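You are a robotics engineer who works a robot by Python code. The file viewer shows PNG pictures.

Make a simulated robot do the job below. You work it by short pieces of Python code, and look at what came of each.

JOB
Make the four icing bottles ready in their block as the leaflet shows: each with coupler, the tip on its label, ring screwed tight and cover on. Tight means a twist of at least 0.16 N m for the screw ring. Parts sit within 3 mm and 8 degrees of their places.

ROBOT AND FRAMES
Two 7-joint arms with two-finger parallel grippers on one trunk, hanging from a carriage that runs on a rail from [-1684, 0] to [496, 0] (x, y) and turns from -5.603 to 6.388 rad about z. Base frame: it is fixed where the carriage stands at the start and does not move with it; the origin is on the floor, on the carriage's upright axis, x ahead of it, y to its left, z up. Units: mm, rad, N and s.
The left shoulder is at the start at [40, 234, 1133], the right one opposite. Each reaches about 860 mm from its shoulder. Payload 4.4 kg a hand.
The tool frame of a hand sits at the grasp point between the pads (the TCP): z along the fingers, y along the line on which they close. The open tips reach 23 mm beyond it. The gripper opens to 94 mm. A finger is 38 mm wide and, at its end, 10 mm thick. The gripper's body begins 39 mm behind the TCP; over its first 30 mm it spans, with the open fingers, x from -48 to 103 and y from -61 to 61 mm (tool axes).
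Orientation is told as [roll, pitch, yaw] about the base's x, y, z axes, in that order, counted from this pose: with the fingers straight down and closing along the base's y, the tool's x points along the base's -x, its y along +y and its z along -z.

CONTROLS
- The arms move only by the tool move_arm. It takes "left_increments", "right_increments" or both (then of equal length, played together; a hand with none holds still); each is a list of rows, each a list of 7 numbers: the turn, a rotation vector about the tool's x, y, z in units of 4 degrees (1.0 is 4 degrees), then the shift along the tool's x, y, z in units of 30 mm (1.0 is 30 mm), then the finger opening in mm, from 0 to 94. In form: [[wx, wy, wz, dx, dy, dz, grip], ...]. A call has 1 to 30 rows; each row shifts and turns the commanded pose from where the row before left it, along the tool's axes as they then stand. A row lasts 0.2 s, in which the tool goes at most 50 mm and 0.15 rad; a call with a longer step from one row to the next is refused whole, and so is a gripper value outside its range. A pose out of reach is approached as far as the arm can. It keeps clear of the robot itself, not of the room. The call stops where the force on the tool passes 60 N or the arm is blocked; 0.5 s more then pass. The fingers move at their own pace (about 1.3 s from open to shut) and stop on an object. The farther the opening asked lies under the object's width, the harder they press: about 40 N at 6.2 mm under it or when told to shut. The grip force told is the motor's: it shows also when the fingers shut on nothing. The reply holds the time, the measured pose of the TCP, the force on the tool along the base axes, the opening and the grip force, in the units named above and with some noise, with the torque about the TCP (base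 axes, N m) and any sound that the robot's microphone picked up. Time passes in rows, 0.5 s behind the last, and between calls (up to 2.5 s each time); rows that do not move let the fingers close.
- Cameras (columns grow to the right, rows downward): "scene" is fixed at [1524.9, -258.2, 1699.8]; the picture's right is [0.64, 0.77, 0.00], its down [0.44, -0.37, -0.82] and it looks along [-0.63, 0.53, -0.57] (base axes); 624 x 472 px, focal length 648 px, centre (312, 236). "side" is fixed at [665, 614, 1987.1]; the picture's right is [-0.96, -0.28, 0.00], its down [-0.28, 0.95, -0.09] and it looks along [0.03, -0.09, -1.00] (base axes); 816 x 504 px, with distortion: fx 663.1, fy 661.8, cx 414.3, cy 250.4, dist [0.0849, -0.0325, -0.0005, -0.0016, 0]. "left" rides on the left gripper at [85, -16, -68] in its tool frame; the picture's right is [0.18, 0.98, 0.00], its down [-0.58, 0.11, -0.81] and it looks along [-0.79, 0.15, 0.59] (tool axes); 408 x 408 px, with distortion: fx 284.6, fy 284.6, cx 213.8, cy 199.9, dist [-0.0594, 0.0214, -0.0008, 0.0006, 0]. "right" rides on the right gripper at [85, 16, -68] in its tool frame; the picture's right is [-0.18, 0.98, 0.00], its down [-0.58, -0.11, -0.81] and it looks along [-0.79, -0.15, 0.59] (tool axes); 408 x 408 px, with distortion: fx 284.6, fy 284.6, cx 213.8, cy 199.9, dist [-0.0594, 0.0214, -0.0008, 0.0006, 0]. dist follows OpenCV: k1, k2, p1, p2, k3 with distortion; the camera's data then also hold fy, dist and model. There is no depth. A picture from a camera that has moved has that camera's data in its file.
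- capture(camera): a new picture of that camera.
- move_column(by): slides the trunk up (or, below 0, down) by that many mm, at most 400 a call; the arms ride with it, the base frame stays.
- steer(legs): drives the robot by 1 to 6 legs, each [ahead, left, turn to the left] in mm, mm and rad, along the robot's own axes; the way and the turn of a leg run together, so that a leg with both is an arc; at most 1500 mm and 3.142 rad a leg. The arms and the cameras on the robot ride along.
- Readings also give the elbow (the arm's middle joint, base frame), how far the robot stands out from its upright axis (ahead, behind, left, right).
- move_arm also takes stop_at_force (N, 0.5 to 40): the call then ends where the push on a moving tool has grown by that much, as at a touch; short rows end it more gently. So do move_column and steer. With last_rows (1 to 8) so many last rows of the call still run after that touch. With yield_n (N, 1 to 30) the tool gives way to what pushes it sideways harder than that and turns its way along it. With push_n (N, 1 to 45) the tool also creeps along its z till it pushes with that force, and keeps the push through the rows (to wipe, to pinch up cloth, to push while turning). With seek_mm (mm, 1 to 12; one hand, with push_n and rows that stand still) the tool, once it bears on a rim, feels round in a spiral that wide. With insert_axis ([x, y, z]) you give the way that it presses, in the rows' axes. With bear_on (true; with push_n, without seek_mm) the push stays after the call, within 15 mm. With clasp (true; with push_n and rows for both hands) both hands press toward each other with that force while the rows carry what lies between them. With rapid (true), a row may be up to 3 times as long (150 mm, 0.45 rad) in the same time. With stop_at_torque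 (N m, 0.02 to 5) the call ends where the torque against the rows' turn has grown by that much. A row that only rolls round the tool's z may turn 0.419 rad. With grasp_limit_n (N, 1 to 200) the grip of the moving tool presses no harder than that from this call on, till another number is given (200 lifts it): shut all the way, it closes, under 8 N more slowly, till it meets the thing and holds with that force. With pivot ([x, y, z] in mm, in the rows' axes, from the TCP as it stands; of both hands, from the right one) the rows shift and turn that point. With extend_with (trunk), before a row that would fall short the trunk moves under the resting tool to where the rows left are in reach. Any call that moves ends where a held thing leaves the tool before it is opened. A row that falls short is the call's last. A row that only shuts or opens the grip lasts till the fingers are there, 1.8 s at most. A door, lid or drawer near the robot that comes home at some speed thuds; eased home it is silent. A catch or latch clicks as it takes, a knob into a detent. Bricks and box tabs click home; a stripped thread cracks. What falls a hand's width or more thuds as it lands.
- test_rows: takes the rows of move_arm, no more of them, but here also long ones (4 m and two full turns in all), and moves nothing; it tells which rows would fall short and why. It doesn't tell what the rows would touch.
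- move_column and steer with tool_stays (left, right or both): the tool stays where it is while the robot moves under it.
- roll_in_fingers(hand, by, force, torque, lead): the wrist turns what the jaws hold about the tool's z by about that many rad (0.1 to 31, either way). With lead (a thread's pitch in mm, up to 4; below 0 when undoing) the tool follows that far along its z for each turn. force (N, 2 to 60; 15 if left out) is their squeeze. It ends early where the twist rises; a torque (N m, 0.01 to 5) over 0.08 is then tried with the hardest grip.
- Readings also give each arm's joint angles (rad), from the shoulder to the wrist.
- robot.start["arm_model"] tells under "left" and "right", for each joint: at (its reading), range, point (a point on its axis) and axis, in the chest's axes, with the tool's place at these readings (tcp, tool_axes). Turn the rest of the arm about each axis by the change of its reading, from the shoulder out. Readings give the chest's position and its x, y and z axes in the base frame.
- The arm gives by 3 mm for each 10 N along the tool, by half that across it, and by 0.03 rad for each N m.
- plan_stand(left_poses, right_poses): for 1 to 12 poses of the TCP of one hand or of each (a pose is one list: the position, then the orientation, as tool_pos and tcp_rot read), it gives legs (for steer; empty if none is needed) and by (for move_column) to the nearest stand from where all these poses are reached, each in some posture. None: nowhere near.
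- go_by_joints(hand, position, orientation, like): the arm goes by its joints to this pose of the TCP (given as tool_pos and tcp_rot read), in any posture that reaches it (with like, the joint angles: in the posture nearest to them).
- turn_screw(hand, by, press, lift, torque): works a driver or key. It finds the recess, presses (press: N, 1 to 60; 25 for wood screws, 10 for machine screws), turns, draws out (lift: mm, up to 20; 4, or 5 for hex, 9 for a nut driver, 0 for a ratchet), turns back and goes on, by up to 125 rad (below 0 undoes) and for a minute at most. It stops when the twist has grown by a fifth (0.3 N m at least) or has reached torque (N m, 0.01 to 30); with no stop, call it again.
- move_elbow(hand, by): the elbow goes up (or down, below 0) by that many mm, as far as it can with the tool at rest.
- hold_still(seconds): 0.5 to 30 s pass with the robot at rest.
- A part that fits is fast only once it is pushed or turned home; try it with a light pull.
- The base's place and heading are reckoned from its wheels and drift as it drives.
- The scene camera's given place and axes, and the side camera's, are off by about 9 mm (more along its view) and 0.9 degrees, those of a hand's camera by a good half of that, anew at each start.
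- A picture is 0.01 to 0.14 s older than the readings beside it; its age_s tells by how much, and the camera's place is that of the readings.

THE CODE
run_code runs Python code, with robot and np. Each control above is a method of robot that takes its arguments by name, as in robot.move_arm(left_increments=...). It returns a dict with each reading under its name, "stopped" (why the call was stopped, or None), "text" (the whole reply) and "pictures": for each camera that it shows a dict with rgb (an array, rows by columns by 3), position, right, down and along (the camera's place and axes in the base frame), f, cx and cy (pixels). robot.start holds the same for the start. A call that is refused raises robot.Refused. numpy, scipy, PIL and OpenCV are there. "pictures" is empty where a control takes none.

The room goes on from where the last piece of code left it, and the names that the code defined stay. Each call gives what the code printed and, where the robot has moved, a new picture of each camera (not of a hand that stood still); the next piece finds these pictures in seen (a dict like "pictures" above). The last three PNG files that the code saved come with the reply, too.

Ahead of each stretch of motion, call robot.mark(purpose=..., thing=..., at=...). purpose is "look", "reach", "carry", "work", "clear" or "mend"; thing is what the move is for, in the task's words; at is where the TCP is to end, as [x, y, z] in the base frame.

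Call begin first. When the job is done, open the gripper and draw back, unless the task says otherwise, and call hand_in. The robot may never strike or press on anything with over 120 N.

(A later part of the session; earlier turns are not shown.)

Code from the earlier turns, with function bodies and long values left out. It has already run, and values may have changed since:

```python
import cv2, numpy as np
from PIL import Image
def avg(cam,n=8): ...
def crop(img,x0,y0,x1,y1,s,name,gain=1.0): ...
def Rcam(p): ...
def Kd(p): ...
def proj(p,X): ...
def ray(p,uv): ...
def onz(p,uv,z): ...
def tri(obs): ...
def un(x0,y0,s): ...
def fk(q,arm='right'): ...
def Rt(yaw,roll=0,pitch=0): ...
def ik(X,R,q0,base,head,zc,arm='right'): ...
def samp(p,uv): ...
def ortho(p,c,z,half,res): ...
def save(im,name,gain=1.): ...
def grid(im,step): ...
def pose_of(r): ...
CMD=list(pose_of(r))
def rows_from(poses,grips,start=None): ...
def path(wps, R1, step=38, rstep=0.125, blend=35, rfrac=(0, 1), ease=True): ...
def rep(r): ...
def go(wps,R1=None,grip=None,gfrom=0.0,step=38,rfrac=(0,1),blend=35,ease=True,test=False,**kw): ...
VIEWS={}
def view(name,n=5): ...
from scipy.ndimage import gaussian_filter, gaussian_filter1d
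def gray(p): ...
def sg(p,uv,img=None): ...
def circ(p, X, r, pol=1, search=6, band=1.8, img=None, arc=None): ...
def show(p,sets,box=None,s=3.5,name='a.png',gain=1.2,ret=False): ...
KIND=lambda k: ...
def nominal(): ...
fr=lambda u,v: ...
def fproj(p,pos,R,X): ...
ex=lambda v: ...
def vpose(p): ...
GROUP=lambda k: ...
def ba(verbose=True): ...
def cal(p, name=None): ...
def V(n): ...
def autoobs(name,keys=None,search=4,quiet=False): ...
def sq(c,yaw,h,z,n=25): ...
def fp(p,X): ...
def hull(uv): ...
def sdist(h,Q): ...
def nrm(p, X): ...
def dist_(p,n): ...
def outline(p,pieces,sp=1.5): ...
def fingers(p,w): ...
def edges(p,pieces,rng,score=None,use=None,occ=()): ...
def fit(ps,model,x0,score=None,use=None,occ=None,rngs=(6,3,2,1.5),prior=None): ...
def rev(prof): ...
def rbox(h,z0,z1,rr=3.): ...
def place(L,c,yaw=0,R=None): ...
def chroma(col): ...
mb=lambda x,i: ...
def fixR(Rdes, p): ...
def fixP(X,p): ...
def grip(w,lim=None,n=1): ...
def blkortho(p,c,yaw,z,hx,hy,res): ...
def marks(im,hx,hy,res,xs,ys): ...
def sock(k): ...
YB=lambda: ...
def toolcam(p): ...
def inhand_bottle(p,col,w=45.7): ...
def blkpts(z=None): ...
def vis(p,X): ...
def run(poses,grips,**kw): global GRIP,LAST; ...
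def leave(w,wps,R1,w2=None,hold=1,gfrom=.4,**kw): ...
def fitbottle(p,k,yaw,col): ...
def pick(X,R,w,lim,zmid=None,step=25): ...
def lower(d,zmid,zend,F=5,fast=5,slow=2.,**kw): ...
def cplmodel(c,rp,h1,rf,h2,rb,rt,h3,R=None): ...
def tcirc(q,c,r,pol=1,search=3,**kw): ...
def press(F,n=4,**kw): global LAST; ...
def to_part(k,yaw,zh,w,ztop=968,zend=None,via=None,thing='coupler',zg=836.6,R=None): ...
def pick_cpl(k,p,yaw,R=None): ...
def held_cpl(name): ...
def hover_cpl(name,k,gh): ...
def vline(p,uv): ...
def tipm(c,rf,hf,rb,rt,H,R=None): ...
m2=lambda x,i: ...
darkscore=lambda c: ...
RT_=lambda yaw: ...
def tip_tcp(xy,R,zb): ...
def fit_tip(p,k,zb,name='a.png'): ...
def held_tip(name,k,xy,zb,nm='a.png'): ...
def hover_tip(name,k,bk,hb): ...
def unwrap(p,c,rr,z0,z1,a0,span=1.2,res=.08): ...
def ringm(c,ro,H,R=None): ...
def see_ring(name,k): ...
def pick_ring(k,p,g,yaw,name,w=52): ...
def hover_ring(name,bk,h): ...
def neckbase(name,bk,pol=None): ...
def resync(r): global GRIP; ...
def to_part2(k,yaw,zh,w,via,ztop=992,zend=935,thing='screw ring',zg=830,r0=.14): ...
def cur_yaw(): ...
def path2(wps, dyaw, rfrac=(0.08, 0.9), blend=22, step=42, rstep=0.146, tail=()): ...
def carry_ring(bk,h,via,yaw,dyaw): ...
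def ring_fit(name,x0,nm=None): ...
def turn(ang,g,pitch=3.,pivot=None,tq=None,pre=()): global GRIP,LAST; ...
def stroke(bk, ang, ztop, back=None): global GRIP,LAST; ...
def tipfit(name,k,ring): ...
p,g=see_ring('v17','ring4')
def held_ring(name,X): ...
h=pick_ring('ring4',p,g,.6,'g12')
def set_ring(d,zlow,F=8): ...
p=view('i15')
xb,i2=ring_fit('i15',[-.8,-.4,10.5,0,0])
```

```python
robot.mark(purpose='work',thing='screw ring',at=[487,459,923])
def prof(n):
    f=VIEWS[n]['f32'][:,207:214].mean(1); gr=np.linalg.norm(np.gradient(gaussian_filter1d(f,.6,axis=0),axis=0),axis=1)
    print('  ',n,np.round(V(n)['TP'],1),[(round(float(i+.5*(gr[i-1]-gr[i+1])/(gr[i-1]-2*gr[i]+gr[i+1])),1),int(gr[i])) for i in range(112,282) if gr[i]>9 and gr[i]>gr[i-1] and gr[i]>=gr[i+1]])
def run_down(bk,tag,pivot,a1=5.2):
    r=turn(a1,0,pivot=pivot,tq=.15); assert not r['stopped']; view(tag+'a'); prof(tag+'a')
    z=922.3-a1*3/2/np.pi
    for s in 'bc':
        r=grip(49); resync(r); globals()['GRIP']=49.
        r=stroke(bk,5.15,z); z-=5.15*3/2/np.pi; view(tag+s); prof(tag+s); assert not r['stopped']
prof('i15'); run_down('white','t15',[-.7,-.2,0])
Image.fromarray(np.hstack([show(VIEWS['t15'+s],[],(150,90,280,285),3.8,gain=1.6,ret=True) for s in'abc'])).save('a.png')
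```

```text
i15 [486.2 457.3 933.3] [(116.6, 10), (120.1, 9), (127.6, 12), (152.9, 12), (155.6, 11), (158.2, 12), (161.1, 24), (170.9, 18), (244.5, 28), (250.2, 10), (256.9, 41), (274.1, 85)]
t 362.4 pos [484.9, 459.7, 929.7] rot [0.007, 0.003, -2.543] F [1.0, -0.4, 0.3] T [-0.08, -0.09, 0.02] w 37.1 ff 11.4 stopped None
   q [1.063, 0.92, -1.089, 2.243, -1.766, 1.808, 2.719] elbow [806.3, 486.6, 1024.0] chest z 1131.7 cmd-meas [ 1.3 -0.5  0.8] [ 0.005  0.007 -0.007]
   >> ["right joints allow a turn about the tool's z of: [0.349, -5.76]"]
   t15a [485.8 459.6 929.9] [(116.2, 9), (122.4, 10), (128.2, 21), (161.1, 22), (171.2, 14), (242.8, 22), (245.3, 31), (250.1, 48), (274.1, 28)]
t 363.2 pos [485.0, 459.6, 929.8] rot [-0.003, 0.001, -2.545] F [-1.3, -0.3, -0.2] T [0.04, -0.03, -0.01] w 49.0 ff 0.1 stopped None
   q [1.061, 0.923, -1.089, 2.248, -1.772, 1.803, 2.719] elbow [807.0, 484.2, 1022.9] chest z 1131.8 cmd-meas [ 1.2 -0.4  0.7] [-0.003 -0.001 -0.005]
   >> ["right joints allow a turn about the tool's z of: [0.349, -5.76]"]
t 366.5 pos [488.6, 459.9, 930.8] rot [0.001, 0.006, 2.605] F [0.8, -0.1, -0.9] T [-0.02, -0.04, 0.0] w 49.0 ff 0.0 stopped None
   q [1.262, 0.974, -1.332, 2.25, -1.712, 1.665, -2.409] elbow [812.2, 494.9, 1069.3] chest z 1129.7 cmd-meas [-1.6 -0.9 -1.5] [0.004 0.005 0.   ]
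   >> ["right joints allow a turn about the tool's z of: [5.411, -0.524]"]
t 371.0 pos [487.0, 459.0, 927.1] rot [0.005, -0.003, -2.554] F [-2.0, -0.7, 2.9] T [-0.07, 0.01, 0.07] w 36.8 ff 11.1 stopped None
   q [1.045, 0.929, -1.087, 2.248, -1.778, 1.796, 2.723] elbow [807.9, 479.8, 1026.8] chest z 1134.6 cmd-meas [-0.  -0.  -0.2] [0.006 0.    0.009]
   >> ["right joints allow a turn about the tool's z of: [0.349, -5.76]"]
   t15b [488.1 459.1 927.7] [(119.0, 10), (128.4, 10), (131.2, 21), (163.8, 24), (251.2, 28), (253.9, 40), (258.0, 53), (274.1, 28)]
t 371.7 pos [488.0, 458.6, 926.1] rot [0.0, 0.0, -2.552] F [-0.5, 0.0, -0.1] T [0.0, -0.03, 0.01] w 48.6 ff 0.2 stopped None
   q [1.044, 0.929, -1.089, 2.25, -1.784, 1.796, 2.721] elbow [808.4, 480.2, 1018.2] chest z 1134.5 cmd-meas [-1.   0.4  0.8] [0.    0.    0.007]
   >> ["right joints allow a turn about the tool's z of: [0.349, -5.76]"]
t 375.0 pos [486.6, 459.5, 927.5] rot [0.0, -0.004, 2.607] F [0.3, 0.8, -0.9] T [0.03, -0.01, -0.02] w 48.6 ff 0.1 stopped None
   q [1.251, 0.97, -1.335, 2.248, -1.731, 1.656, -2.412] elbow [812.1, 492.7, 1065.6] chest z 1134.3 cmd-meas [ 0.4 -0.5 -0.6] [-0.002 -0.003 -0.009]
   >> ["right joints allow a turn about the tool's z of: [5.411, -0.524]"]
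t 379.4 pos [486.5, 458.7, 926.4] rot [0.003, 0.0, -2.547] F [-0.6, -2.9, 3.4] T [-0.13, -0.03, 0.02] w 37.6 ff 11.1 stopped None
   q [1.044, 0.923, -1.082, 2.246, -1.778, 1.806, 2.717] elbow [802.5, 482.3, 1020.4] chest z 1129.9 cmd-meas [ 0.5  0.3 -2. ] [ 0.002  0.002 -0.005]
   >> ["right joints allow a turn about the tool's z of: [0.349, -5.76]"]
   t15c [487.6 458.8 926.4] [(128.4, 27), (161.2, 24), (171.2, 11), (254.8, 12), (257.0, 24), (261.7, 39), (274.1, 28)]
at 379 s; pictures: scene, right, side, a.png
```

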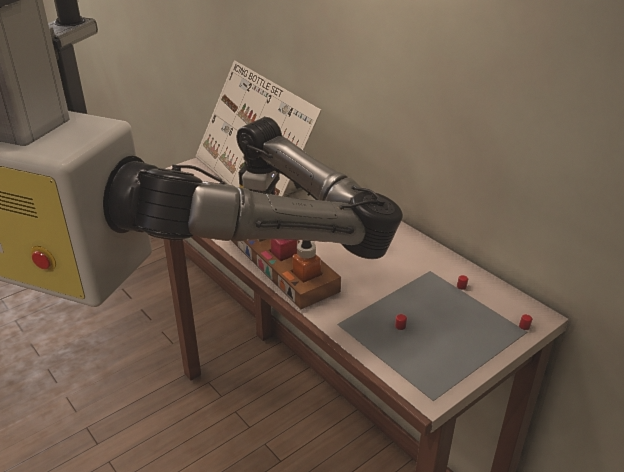

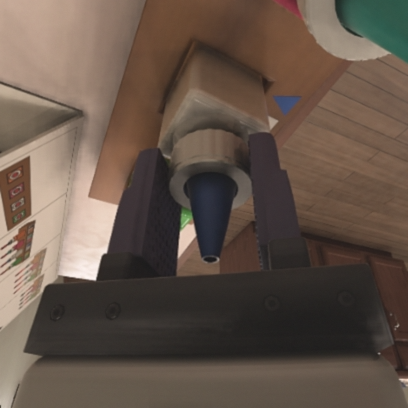

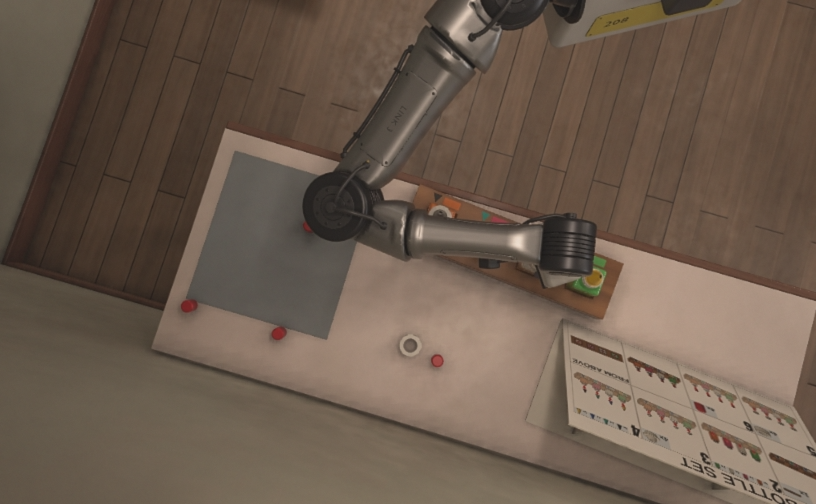

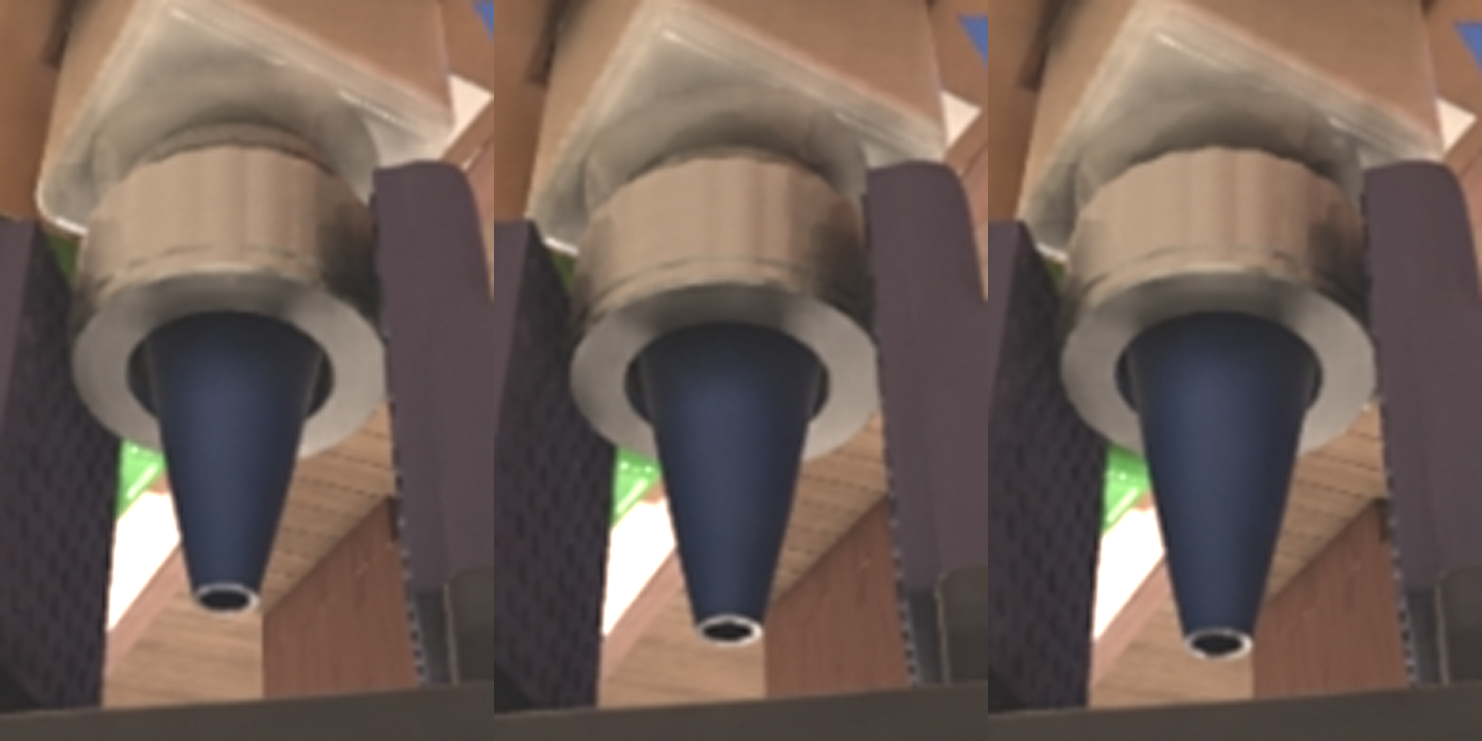

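```python
r=robot.roll_in_fingers(hand='right',by=9,force=15,torque=0.23,lead=3); LAST=r; resync(r); rep(r); print(r['text'])
```

```text
t 426.6 pos [486.6, 456.8, 923.2] rot [0.004, -0.007, -0.583] F [-0.6, -0.1, 0.0] T [0.01, -0.04, 0.0] w 56.9 ff 0.0 stopped the twist at the wrist rose to the torque asked for
   q [1.012, 0.908, -1.049, 2.246, -1.794, 1.831, 0.752] elbow [801.9, 482.7, 1010.7] chest z 1129.9 cmd-meas [0. 0. 0.] [ 0.001  0.008 -0.   ]
   >> ['fingers rolled: 5.027', 'strokes: 6', 'stopped: the twist at the wrist rose to the torque asked for']
clock: 426.6
left_tool_pos: [-150.8, 80.3, 1099.0]
left_tcp_rot: [0.002, 0.0, 2.09]
left_force: [0.4, 0.9, -0.3]
left_mean force: [-0.04, 0.04, 0.01]
left_torque: [-0.01, 0.01, -0.03]
left_grip_width: 94.1
left_finger_force: 0.1
left_joint angles: [0.0, 1.826, 0.162, 1.89, 1.864, -1.641, 0.351]
left_elbow: [-61.8, -232.0, 1226.5]
right_tool_pos: [486.6, 456.8, 923.2]
right_tcp_rot: [0.004, -0.007, -0.583]
right_force: [-0.6, -0.1, 0.0]
right_mean force: [-0.01, -0.37, -0.08]
right_torque: [0.01, -0.04, 0.0]
right_grip_width: 56.9
right_finger_force: 0.0
right_joint angles: [1.012, 0.908, -1.049, 2.246, -1.794, 1.831, 0.752]
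right_elbow: [801.9, 482.7, 1010.7]
trunk travel left (down, up): [-348.0, 422.0]
robot x, y, heading: [486.2, 1.7, 2.091]
stands out: [512.0, 94.0, 670.0, 590.0]
chest position: [488.4, -0.5, 1129.9]
chest axes: [[-0.4958, 0.8684, 0.0], [-0.8684, -0.4958, 0.0], [0.0, 0.0, 1.0]]
fingers rolled: 5.027
strokes: 6
stopped: the twist at the wrist rose to the torque asked for
at 427 s; pictures: scene, right, side
```

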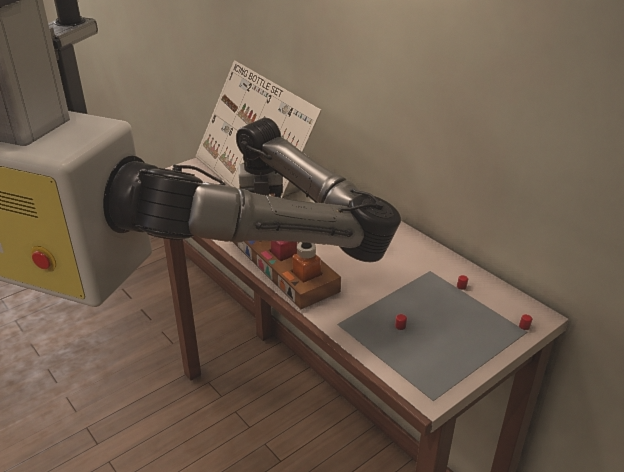

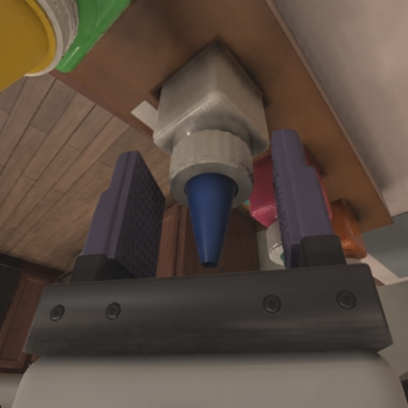

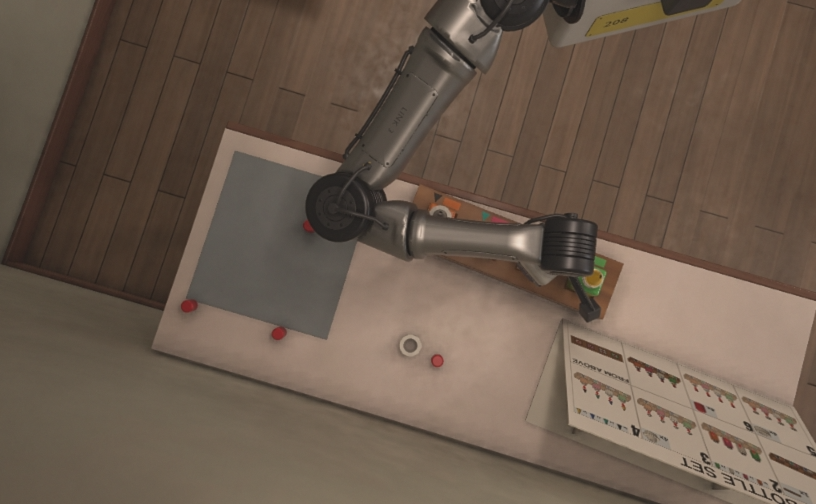

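```python
view('w_end'); prof('w_end')
CMD[1]=Rt(-0.583,0.003,-0.005)
yaw=0.45
r=to_part2('ring1',yaw,876,56,[[545,560,994]],ztop=994)
p,g=see_ring('r1a','ring1')
```

```text
w_end [486.9 457.4 923.5] [(129.5, 19), (162.0, 28), (172.1, 22), (261.4, 14), (267.2, 12)]
11 every row is in reach
t 429.4 pos [652.5, 663.1, 875.4] rot [-0.006, -0.001, 0.453] F [-0.3, -1.1, 0.0] T [0.02, 0.0, 0.04] w 56.1 ff 0.0 stopped None
   q [1.093, 1.211, -1.216, 1.651, -1.74, 1.494, -1.089] elbow [892.2, 445.0, 1069.7] chest z 1133.0 cmd-meas [-1.4 -1.9  0.6] [ 0.005  0.004 -0.003]
   >> ["right joints allow a turn about the tool's z of: [4.014, -1.92]"]
  ring1 ok d [-0.1  0.1] r 12.01 res 0.05 52
  hole [651.12 661.31 819.35] 12.03 BA [651.1 661.3 819.3] TP [652.6 662.9 875.5] CMD [651.5 661.8 875.8]
at 429 s; pictures: scene, right, side, a.png
```

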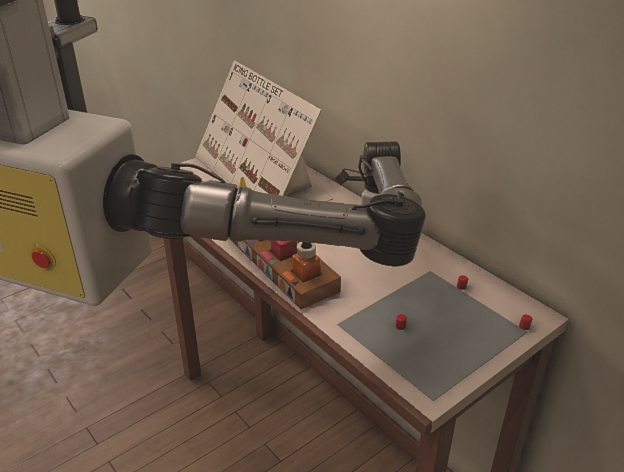

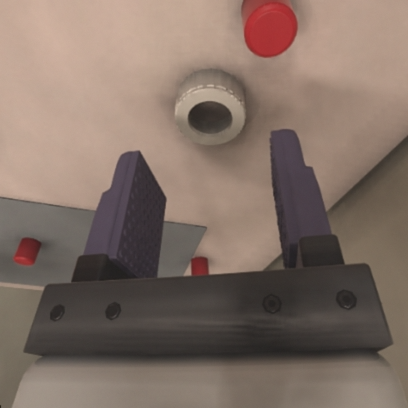

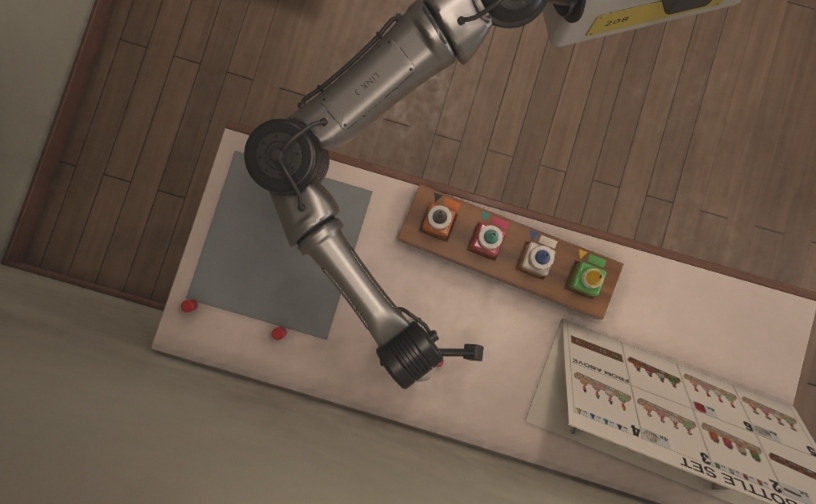

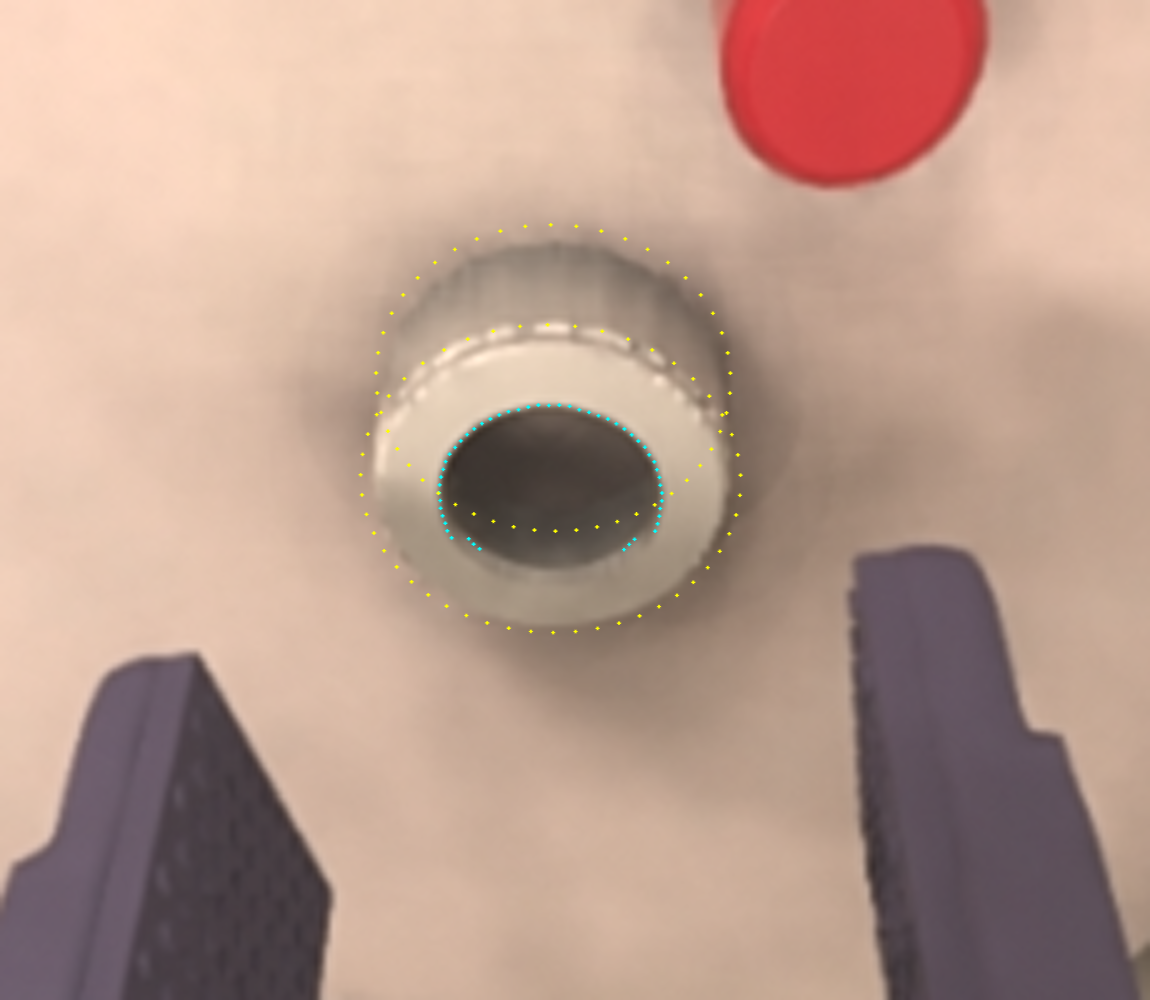

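```python
h=pick_ring('ring1',p,g,yaw,'r1b'); print(h['X'])
```

```text
t 432.1 pos [649.0, 660.4, 829.9] rot [-0.002, 0.001, 0.453] F [0.0, 0.1, -0.4] T [-0.01, -0.03, 0.02] w 37.9 ff 11.1 stopped None
   q [1.021, 1.182, -1.239, 1.611, -1.78, 1.4, -1.093] elbow [888.3, 446.8, 1054.6] chest z 1133.0 cmd-meas [ 1.3 -0.  -1.2] [ 0.002 -0.    -0.003]
   >> ["right joints allow a turn about the tool's z of: [4.014, -1.92]"]
r1b [-2.8320e+00 -3.1900e-01  1.1398e+01 -4.0000e-03 -4.0000e-03] 0.29
[-1.7511039  -0.24936438 10.53371238]
at 432 s; pictures: scene, right, side, b.png
```

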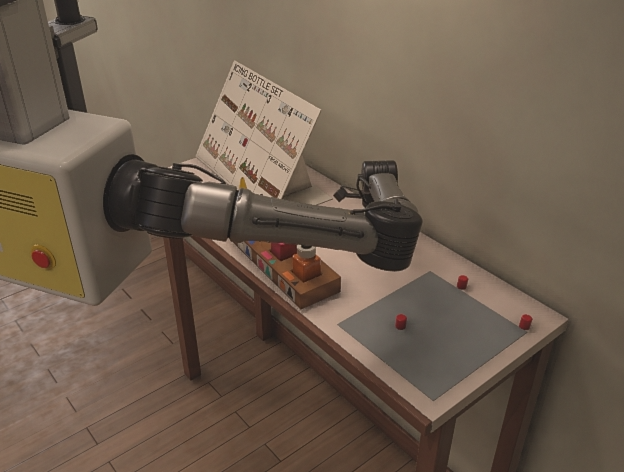

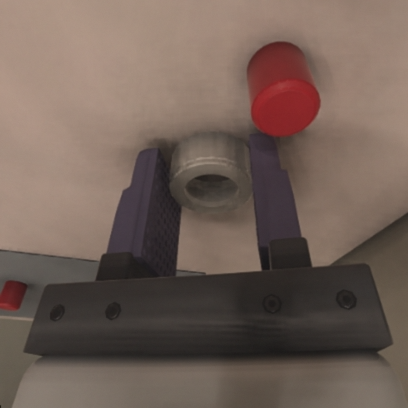

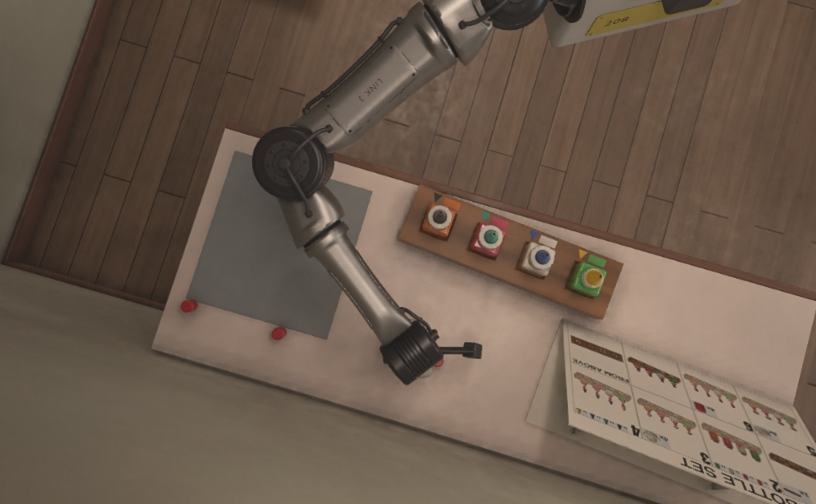

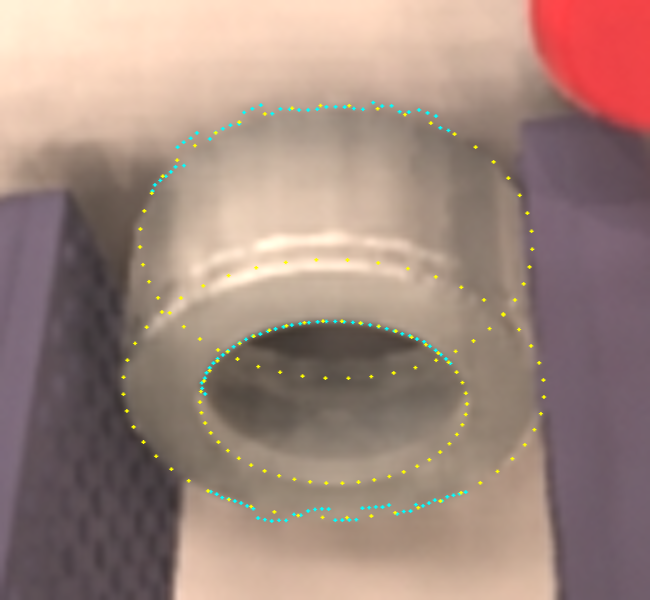

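```python
h['X'][0]=-2.0
r=carry_ring('green',h,[[540,570,1003]],2.65,2.65-yaw)
d=hover_ring('r1c','green',h); neckbase('r1c','green')
```

```text
20 every row is in reach
t 436.5 pos [397.5, 464.7, 946.0] rot [-0.002, 0.0, 2.65] F [-1.0, -0.1, 0.8] T [-0.01, -0.02, 0.03] w 37.9 ff 12.1 stopped None
   q [1.353, 0.719, -1.363, 2.056, -1.688, 1.702, -2.391] elbow [718.1, 518.3, 1071.9] chest z 1128.6 cmd-meas [ 1.1  0.8 -1. ] [-0.002  0.001 -0.   ]
   >> ["right joints allow a turn about the tool's z of: [5.411, -0.524]"]
  ring bottom [396.3 466.5 915.8] neck [397.  466.7] TP [398.  465.3 945.4] shift [0.62 0.23]
r1c neck base [396.9 465.9] r 15.4 in tool [-1.250e+00 -1.000e-02  5.236e+01] TP [398.  465.3 945.4]
at 436 s; pictures: scene, right, side, a.png
```

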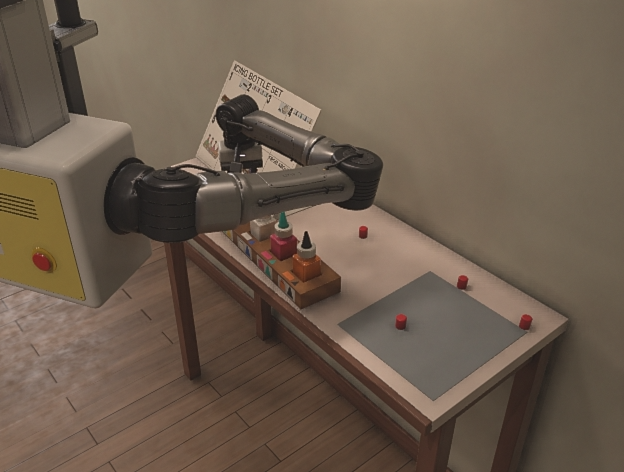

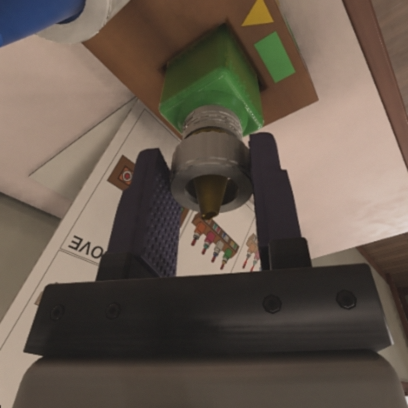

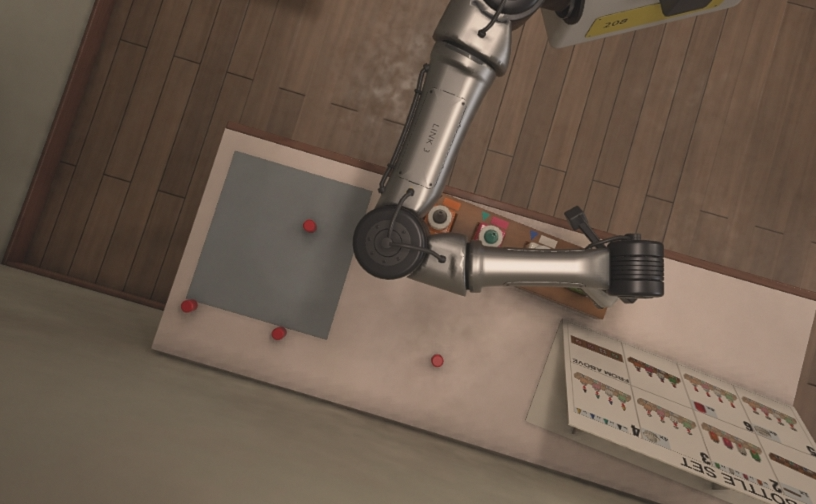

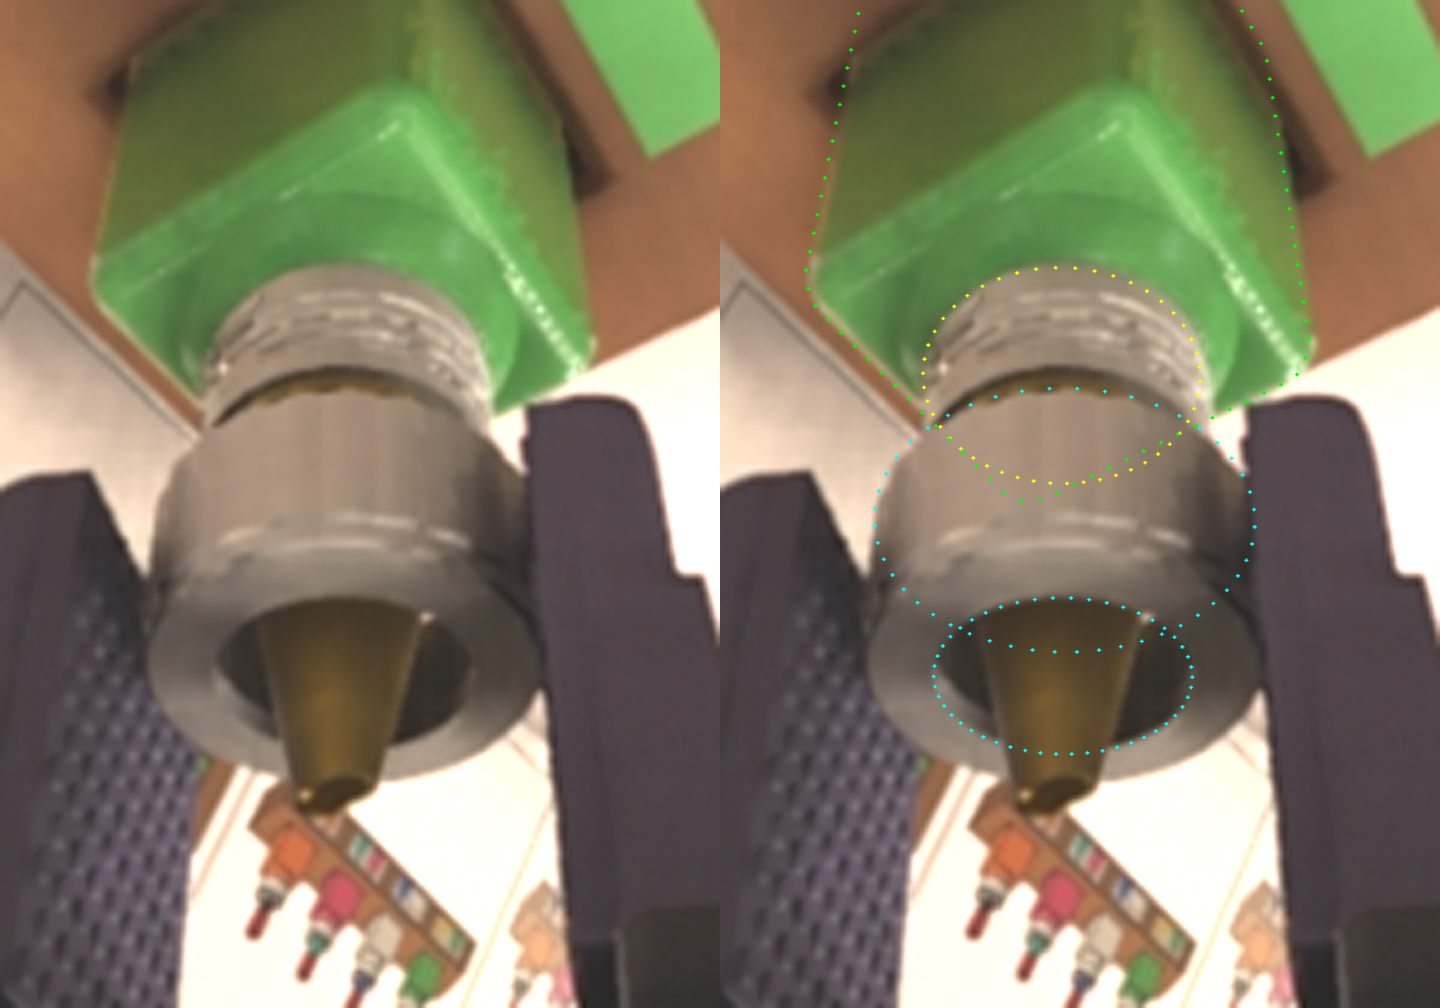

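```python
CMD[0][2]=945.7
r=set_ring([0.65,-0.35],927)
view('r1d'); x,im=ring_fit('r1d',[-2,-.25,10.5,0,0]); Image.fromarray(im).save('a.png'); p=V('r1d'); print('ring top',np.round(p['TP']+p['TR']@x[:3],1)); prof('r1d')
```

```text
t 439.5 pos [396.9, 465.9, 933.3] rot [-0.002, -0.002, 2.65] F [-0.1, -0.1, 0.0] T [0.0, 0.0, 0.04] w 37.9 ff 12.0 stopped stopped in row 12 (right hand): the force on the tool changed by as much as was asked; the commanded pose now lies on the row's line, as far along as the tool got
   q [1.332, 0.719, -1.375, 2.054, -1.714, 1.686, -2.395] elbow [719.0, 520.9, 1061.7] chest z 1128.5 cmd-meas [ 2. -1.  0.] [-0.002 -0.001  0.   ]
   >> ["right joints allow a turn about the tool's z of: [5.411, -0.524]", "stopped in row 12 (right hand): the force on the tool changed by as much as was asked; the commanded pose now lies on the row's line, as far along as the tool got"]
r1d [-3.0600e+00 -3.3900e-01  1.1594e+01 -7.0000e-03 -0.0000e+00] 0.24
ring top [395.3 467.4 921.7]
   r1d [397.8 465.6 933.3] [(121.2, 10), (130.7, 10), (161.3, 10), (163.9, 19), (173.9, 18), (245.3, 26), (252.8, 37), (258.1, 18), (268.5, 13), (274.3, 76)]
at 440 s; pictures: scene, right, side, a.png
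```

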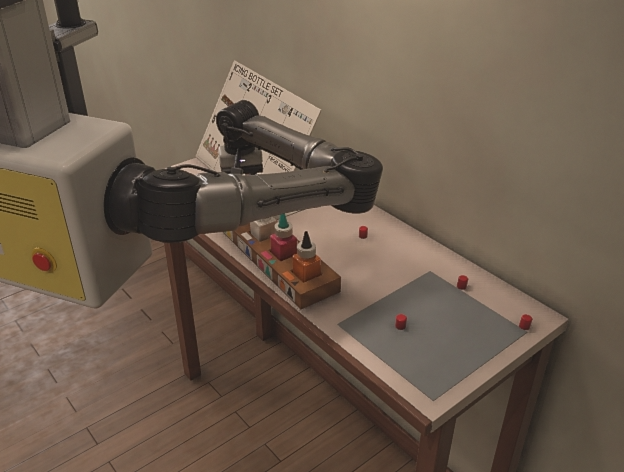

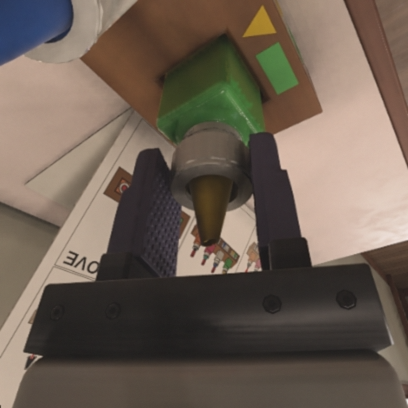

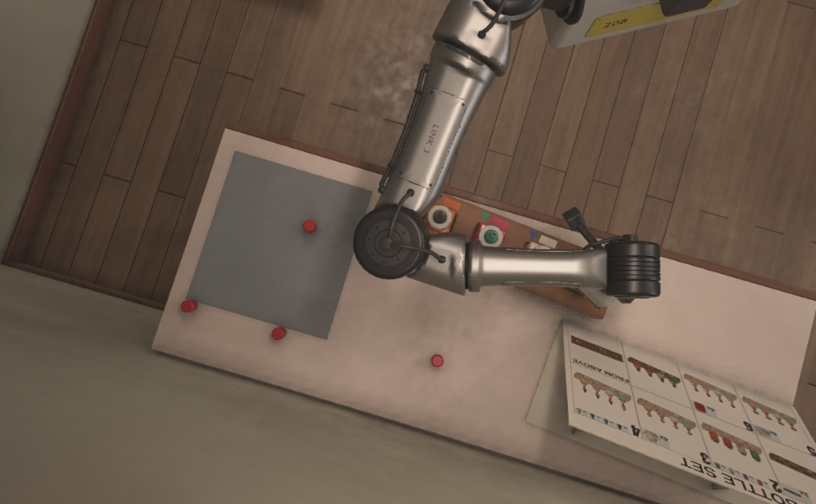

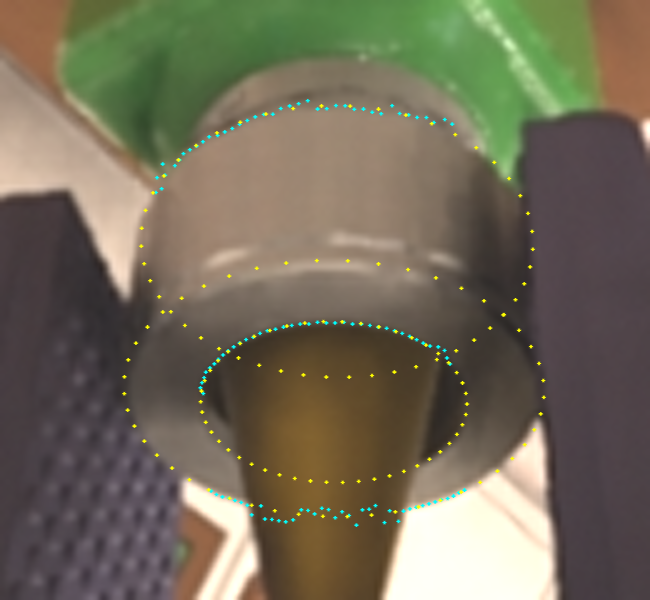

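```python
robot.mark(purpose='work',thing='screw ring',at=[397.,466.7,923.])
run_down('green','r1s',[-2.1,-.25,0])
```

```text
t 442.7 pos [399.6, 468.1, 931.0] rot [0.004, -0.003, -2.547] F [-0.1, -1.7, 1.1] T [-0.14, 0.01, 0.05] w 37.9 ff 10.9 stopped None
   q [1.187, 0.693, -1.206, 2.047, -1.782, 1.798, 2.77] elbow [714.7, 508.3, 1026.3] chest z 1130.8 cmd-meas [-0.5 -1.  -0.2] [ 0.005 -0.    -0.003]
   >> ["right joints allow a turn about the tool's z of: [0.175, -5.76]"]
   r1sa [399.6 467.4 930.8] [(124.8, 13), (130.9, 24), (161.8, 16), (173.5, 15), (246.0, 33), (249.3, 41), (274.1, 29)]
t 443.4 pos [399.5, 468.3, 931.0] rot [0.004, -0.001, -2.547] F [1.2, 0.0, 0.2] T [0.01, 0.01, -0.02] w 48.9 ff 0.0 stopped None
   q [1.187, 0.693, -1.208, 2.046, -1.782, 1.799, 2.77] elbow [714.7, 508.3, 1026.3] chest z 1130.8 cmd-meas [-0.4 -1.2 -0.2] [ 0.004  0.001 -0.003]
   >> ["right joints allow a turn about the tool's z of: [0.175, -5.76]"]
t 446.7 pos [396.3, 465.6, 927.8] rot [-0.001, -0.002, 2.607] F [-1.0, 0.2, -0.5] T [-0.01, 0.02, -0.01] w 48.9 ff 0.0 stopped None
   q [1.398, 0.724, -1.473, 2.047, -1.696, 1.614, -2.344] elbow [717.8, 519.2, 1078.7] chest z 1126.8 cmd-meas [0.7 1.1 1.5] [-0.002 -0.001 -0.004]
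   >> ["right joints allow a turn about the tool's z of: [5.411, -0.524]"]
t 451.1 pos [397.7, 467.0, 927.5] rot [-0.001, 0.003, -2.551] F [-0.3, -0.7, -0.4] T [0.02, -0.01, 0.02] w 38.4 ff 11.6 stopped None
   q [1.187, 0.688, -1.216, 2.049, -1.792, 1.794, 2.782] elbow [714.4, 508.8, 1021.9] chest z 1126.9 cmd-meas [-0.7 -0.3 -0.6] [-0.003  0.002  0.004]
   >> ["right joints allow a turn about the tool's z of: [0.175, -5.76]"]
   r1sb [398.  466.3 926.8] [(127.2, 22), (130.2, 17), (162.7, 19), (173.4, 14), (253.9, 30), (257.0, 44), (274.2, 27)]
t 451.6 pos [397.8, 467.0, 927.4] rot [-0.002, 0.003, -2.551] F [0.9, -0.6, 0.3] T [0.0, 0.01, 0.01] w 49.4 ff 0.1 stopped None
   q [1.187, 0.688, -1.216, 2.049, -1.792, 1.794, 2.782] elbow [714.4, 508.8, 1021.9] chest z 1126.9 cmd-meas [-0.8 -0.3 -0.5] [-0.003  0.001  0.004]
   >> ["right joints allow a turn about the tool's z of: [0.175, -5.76]"]
t 454.9 pos [396.1, 466.9, 924.8] rot [-0.002, 0.0, 2.607] F [1.1, -0.7, -0.8] T [0.02, -0.01, 0.0] w 49.4 ff 0.1 stopped None
   q [1.401, 0.721, -1.487, 2.044, -1.698, 1.604, -2.344] elbow [713.2, 519.8, 1078.4] chest z 1126.9 cmd-meas [ 0.9 -0.2  2.1] [-0.002  0.001 -0.008]
   >> ["right joints allow a turn about the tool's z of: [5.411, -0.524]"]
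t 459.3 pos [395.0, 465.1, 924.0] rot [0.002, 0.003, -2.549] F [-0.1, 0.3, 0.7] T [0.04, -0.07, 0.01] w 38.0 ff 11.3 stopped None
   q [1.19, 0.686, -1.227, 2.046, -1.792, 1.785, 2.782] elbow [712.6, 510.2, 1020.3] chest z 1126.9 cmd-meas [2.  1.6 0.4] [-0.     0.004 -0.002]
   >> ["right joints allow a turn about the tool's z of: [0.175, -5.76]"]
   r1sc [395.9 464.9 923.3] [(130.4, 39), (162.8, 13), (174.1, 11), (262.7, 11), (265.7, 39), (274.2, 27)]
at 459 s; pictures: scene, right, side
```

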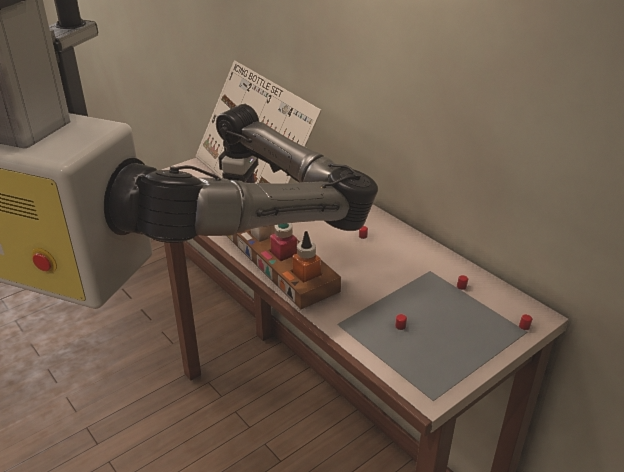

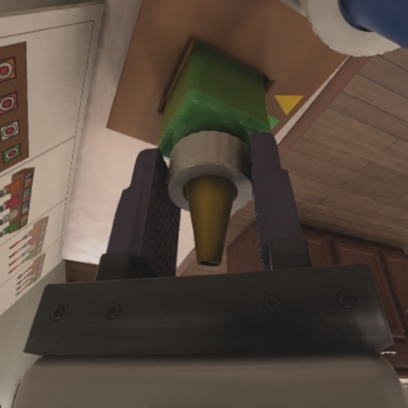

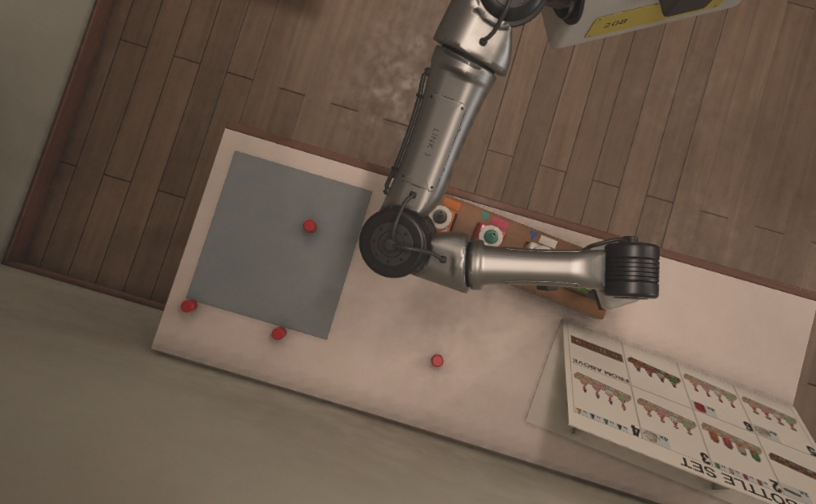

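```python
r=robot.roll_in_fingers(hand='right',by=9,force=15,torque=0.23,lead=3); LAST=r; resync(r); rep(r)
view('g_end'); prof('g_end')
```

```text
t 506.6 pos [396.4, 465.1, 920.3] rot [0.002, 0.006, 0.545] F [0.5, 0.1, 0.3] T [0.01, 0.02, 0.0] w 58.7 ff 0.0 stopped the twist at the wrist rose to the torque asked for
   q [1.244, 0.707, -1.3, 2.047, -1.766, 1.724, -0.307] elbow [716.2, 513.1, 1038.4] chest z 1126.9 cmd-meas [0. 0. 0.] [ 0.001 -0.006  0.   ]
   >> ['fingers rolled: 4.974', 'strokes: 6', 'stopped: the twist at the wrist rose to the torque asked for']
   g_end [396.4 465.7 920.4] [(116.8, 9), (120.1, 48), (125.7, 28), (133.1, 44), (166.3, 35), (176.5, 13), (178.7, 12), (268.2, 31), (272.0, 40), (274.4, 31)]
at 507 s; pictures: scene, right, side
```

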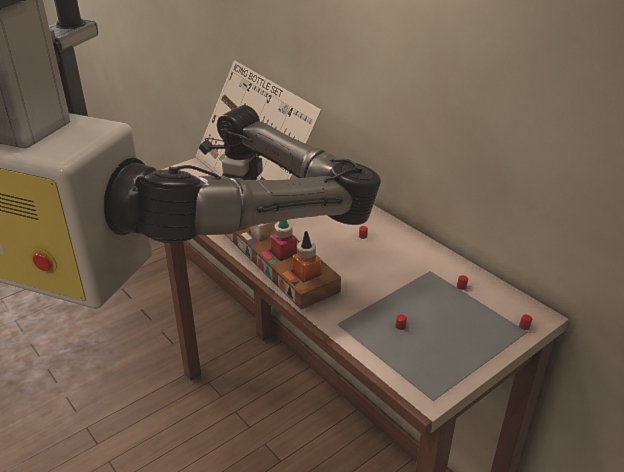

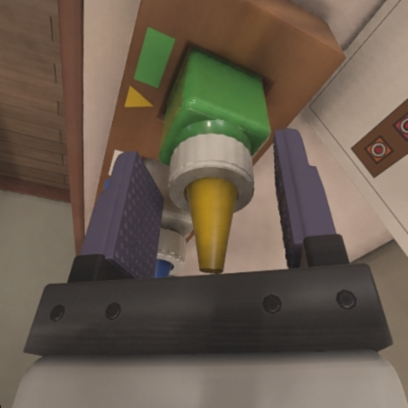

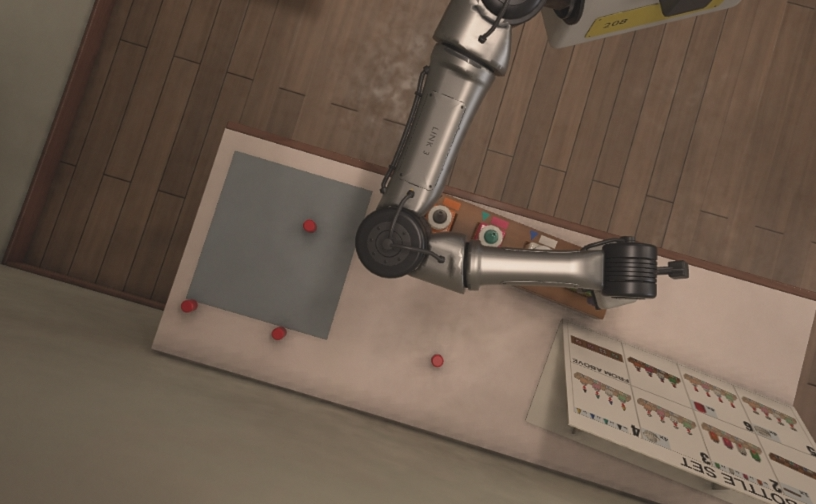

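```python
print(list(VIEWS))
a=show(VIEWS['r1sc'],[],(0,30,110,300),4.5,gain=1.3,ret=True)
b=show(VIEWS['r1c'],[],(175,190,275,290),10,gain=1.0,ret=True)
Image.fromarray(a[::-1,::-1]).save('a.png'); Image.fromarray(b[::-1,::-1]).save('b.png')
s=avg('side',12); c=show(s,[],(550,315,816,490),5,gain=1.5,ret=True); Image.fromarray(c[::-1,::-1]).save('c.png')
```

```text
['v0', 'v1', 'v2', 'v3', 'v3b', 'g1', 'h1', 'v4', 'h2', 'v5', 'h3', 'v6', 'h4', 'v7', 'g2', 'h5', 'i5', 'i5b', 'v8', 'g3', 'h6', 'i6', 'v9', 'g4', 'h7', 'i7', 'v10', 'g5', 'h8', 'i8', 'v11', 'g6', 'h9', 'i9', 'v12', 'g7', 'h10', 'i10', 'v13', 'g8', 'h11', 'i11', 'v14', 'g9', 'h12', 'i12', 'v15', 'g10', 'h13', 'i13', 'i13b', 't13', 'v16', 'g11', 'h14', 'i14', 'i14b', 't14', 't14b', 't14c', 't14d', 'v17', 'g12', 'h15', 'i15', 't15a', 't15b', 't15c', 'w_end', 'r1a', 'r1b', 'r1c', 'r1d', 'r1sa', 'r1sb', 'r1sc', 'g_end']
at 507 s; pictures: a.png, b.png, c.png
```

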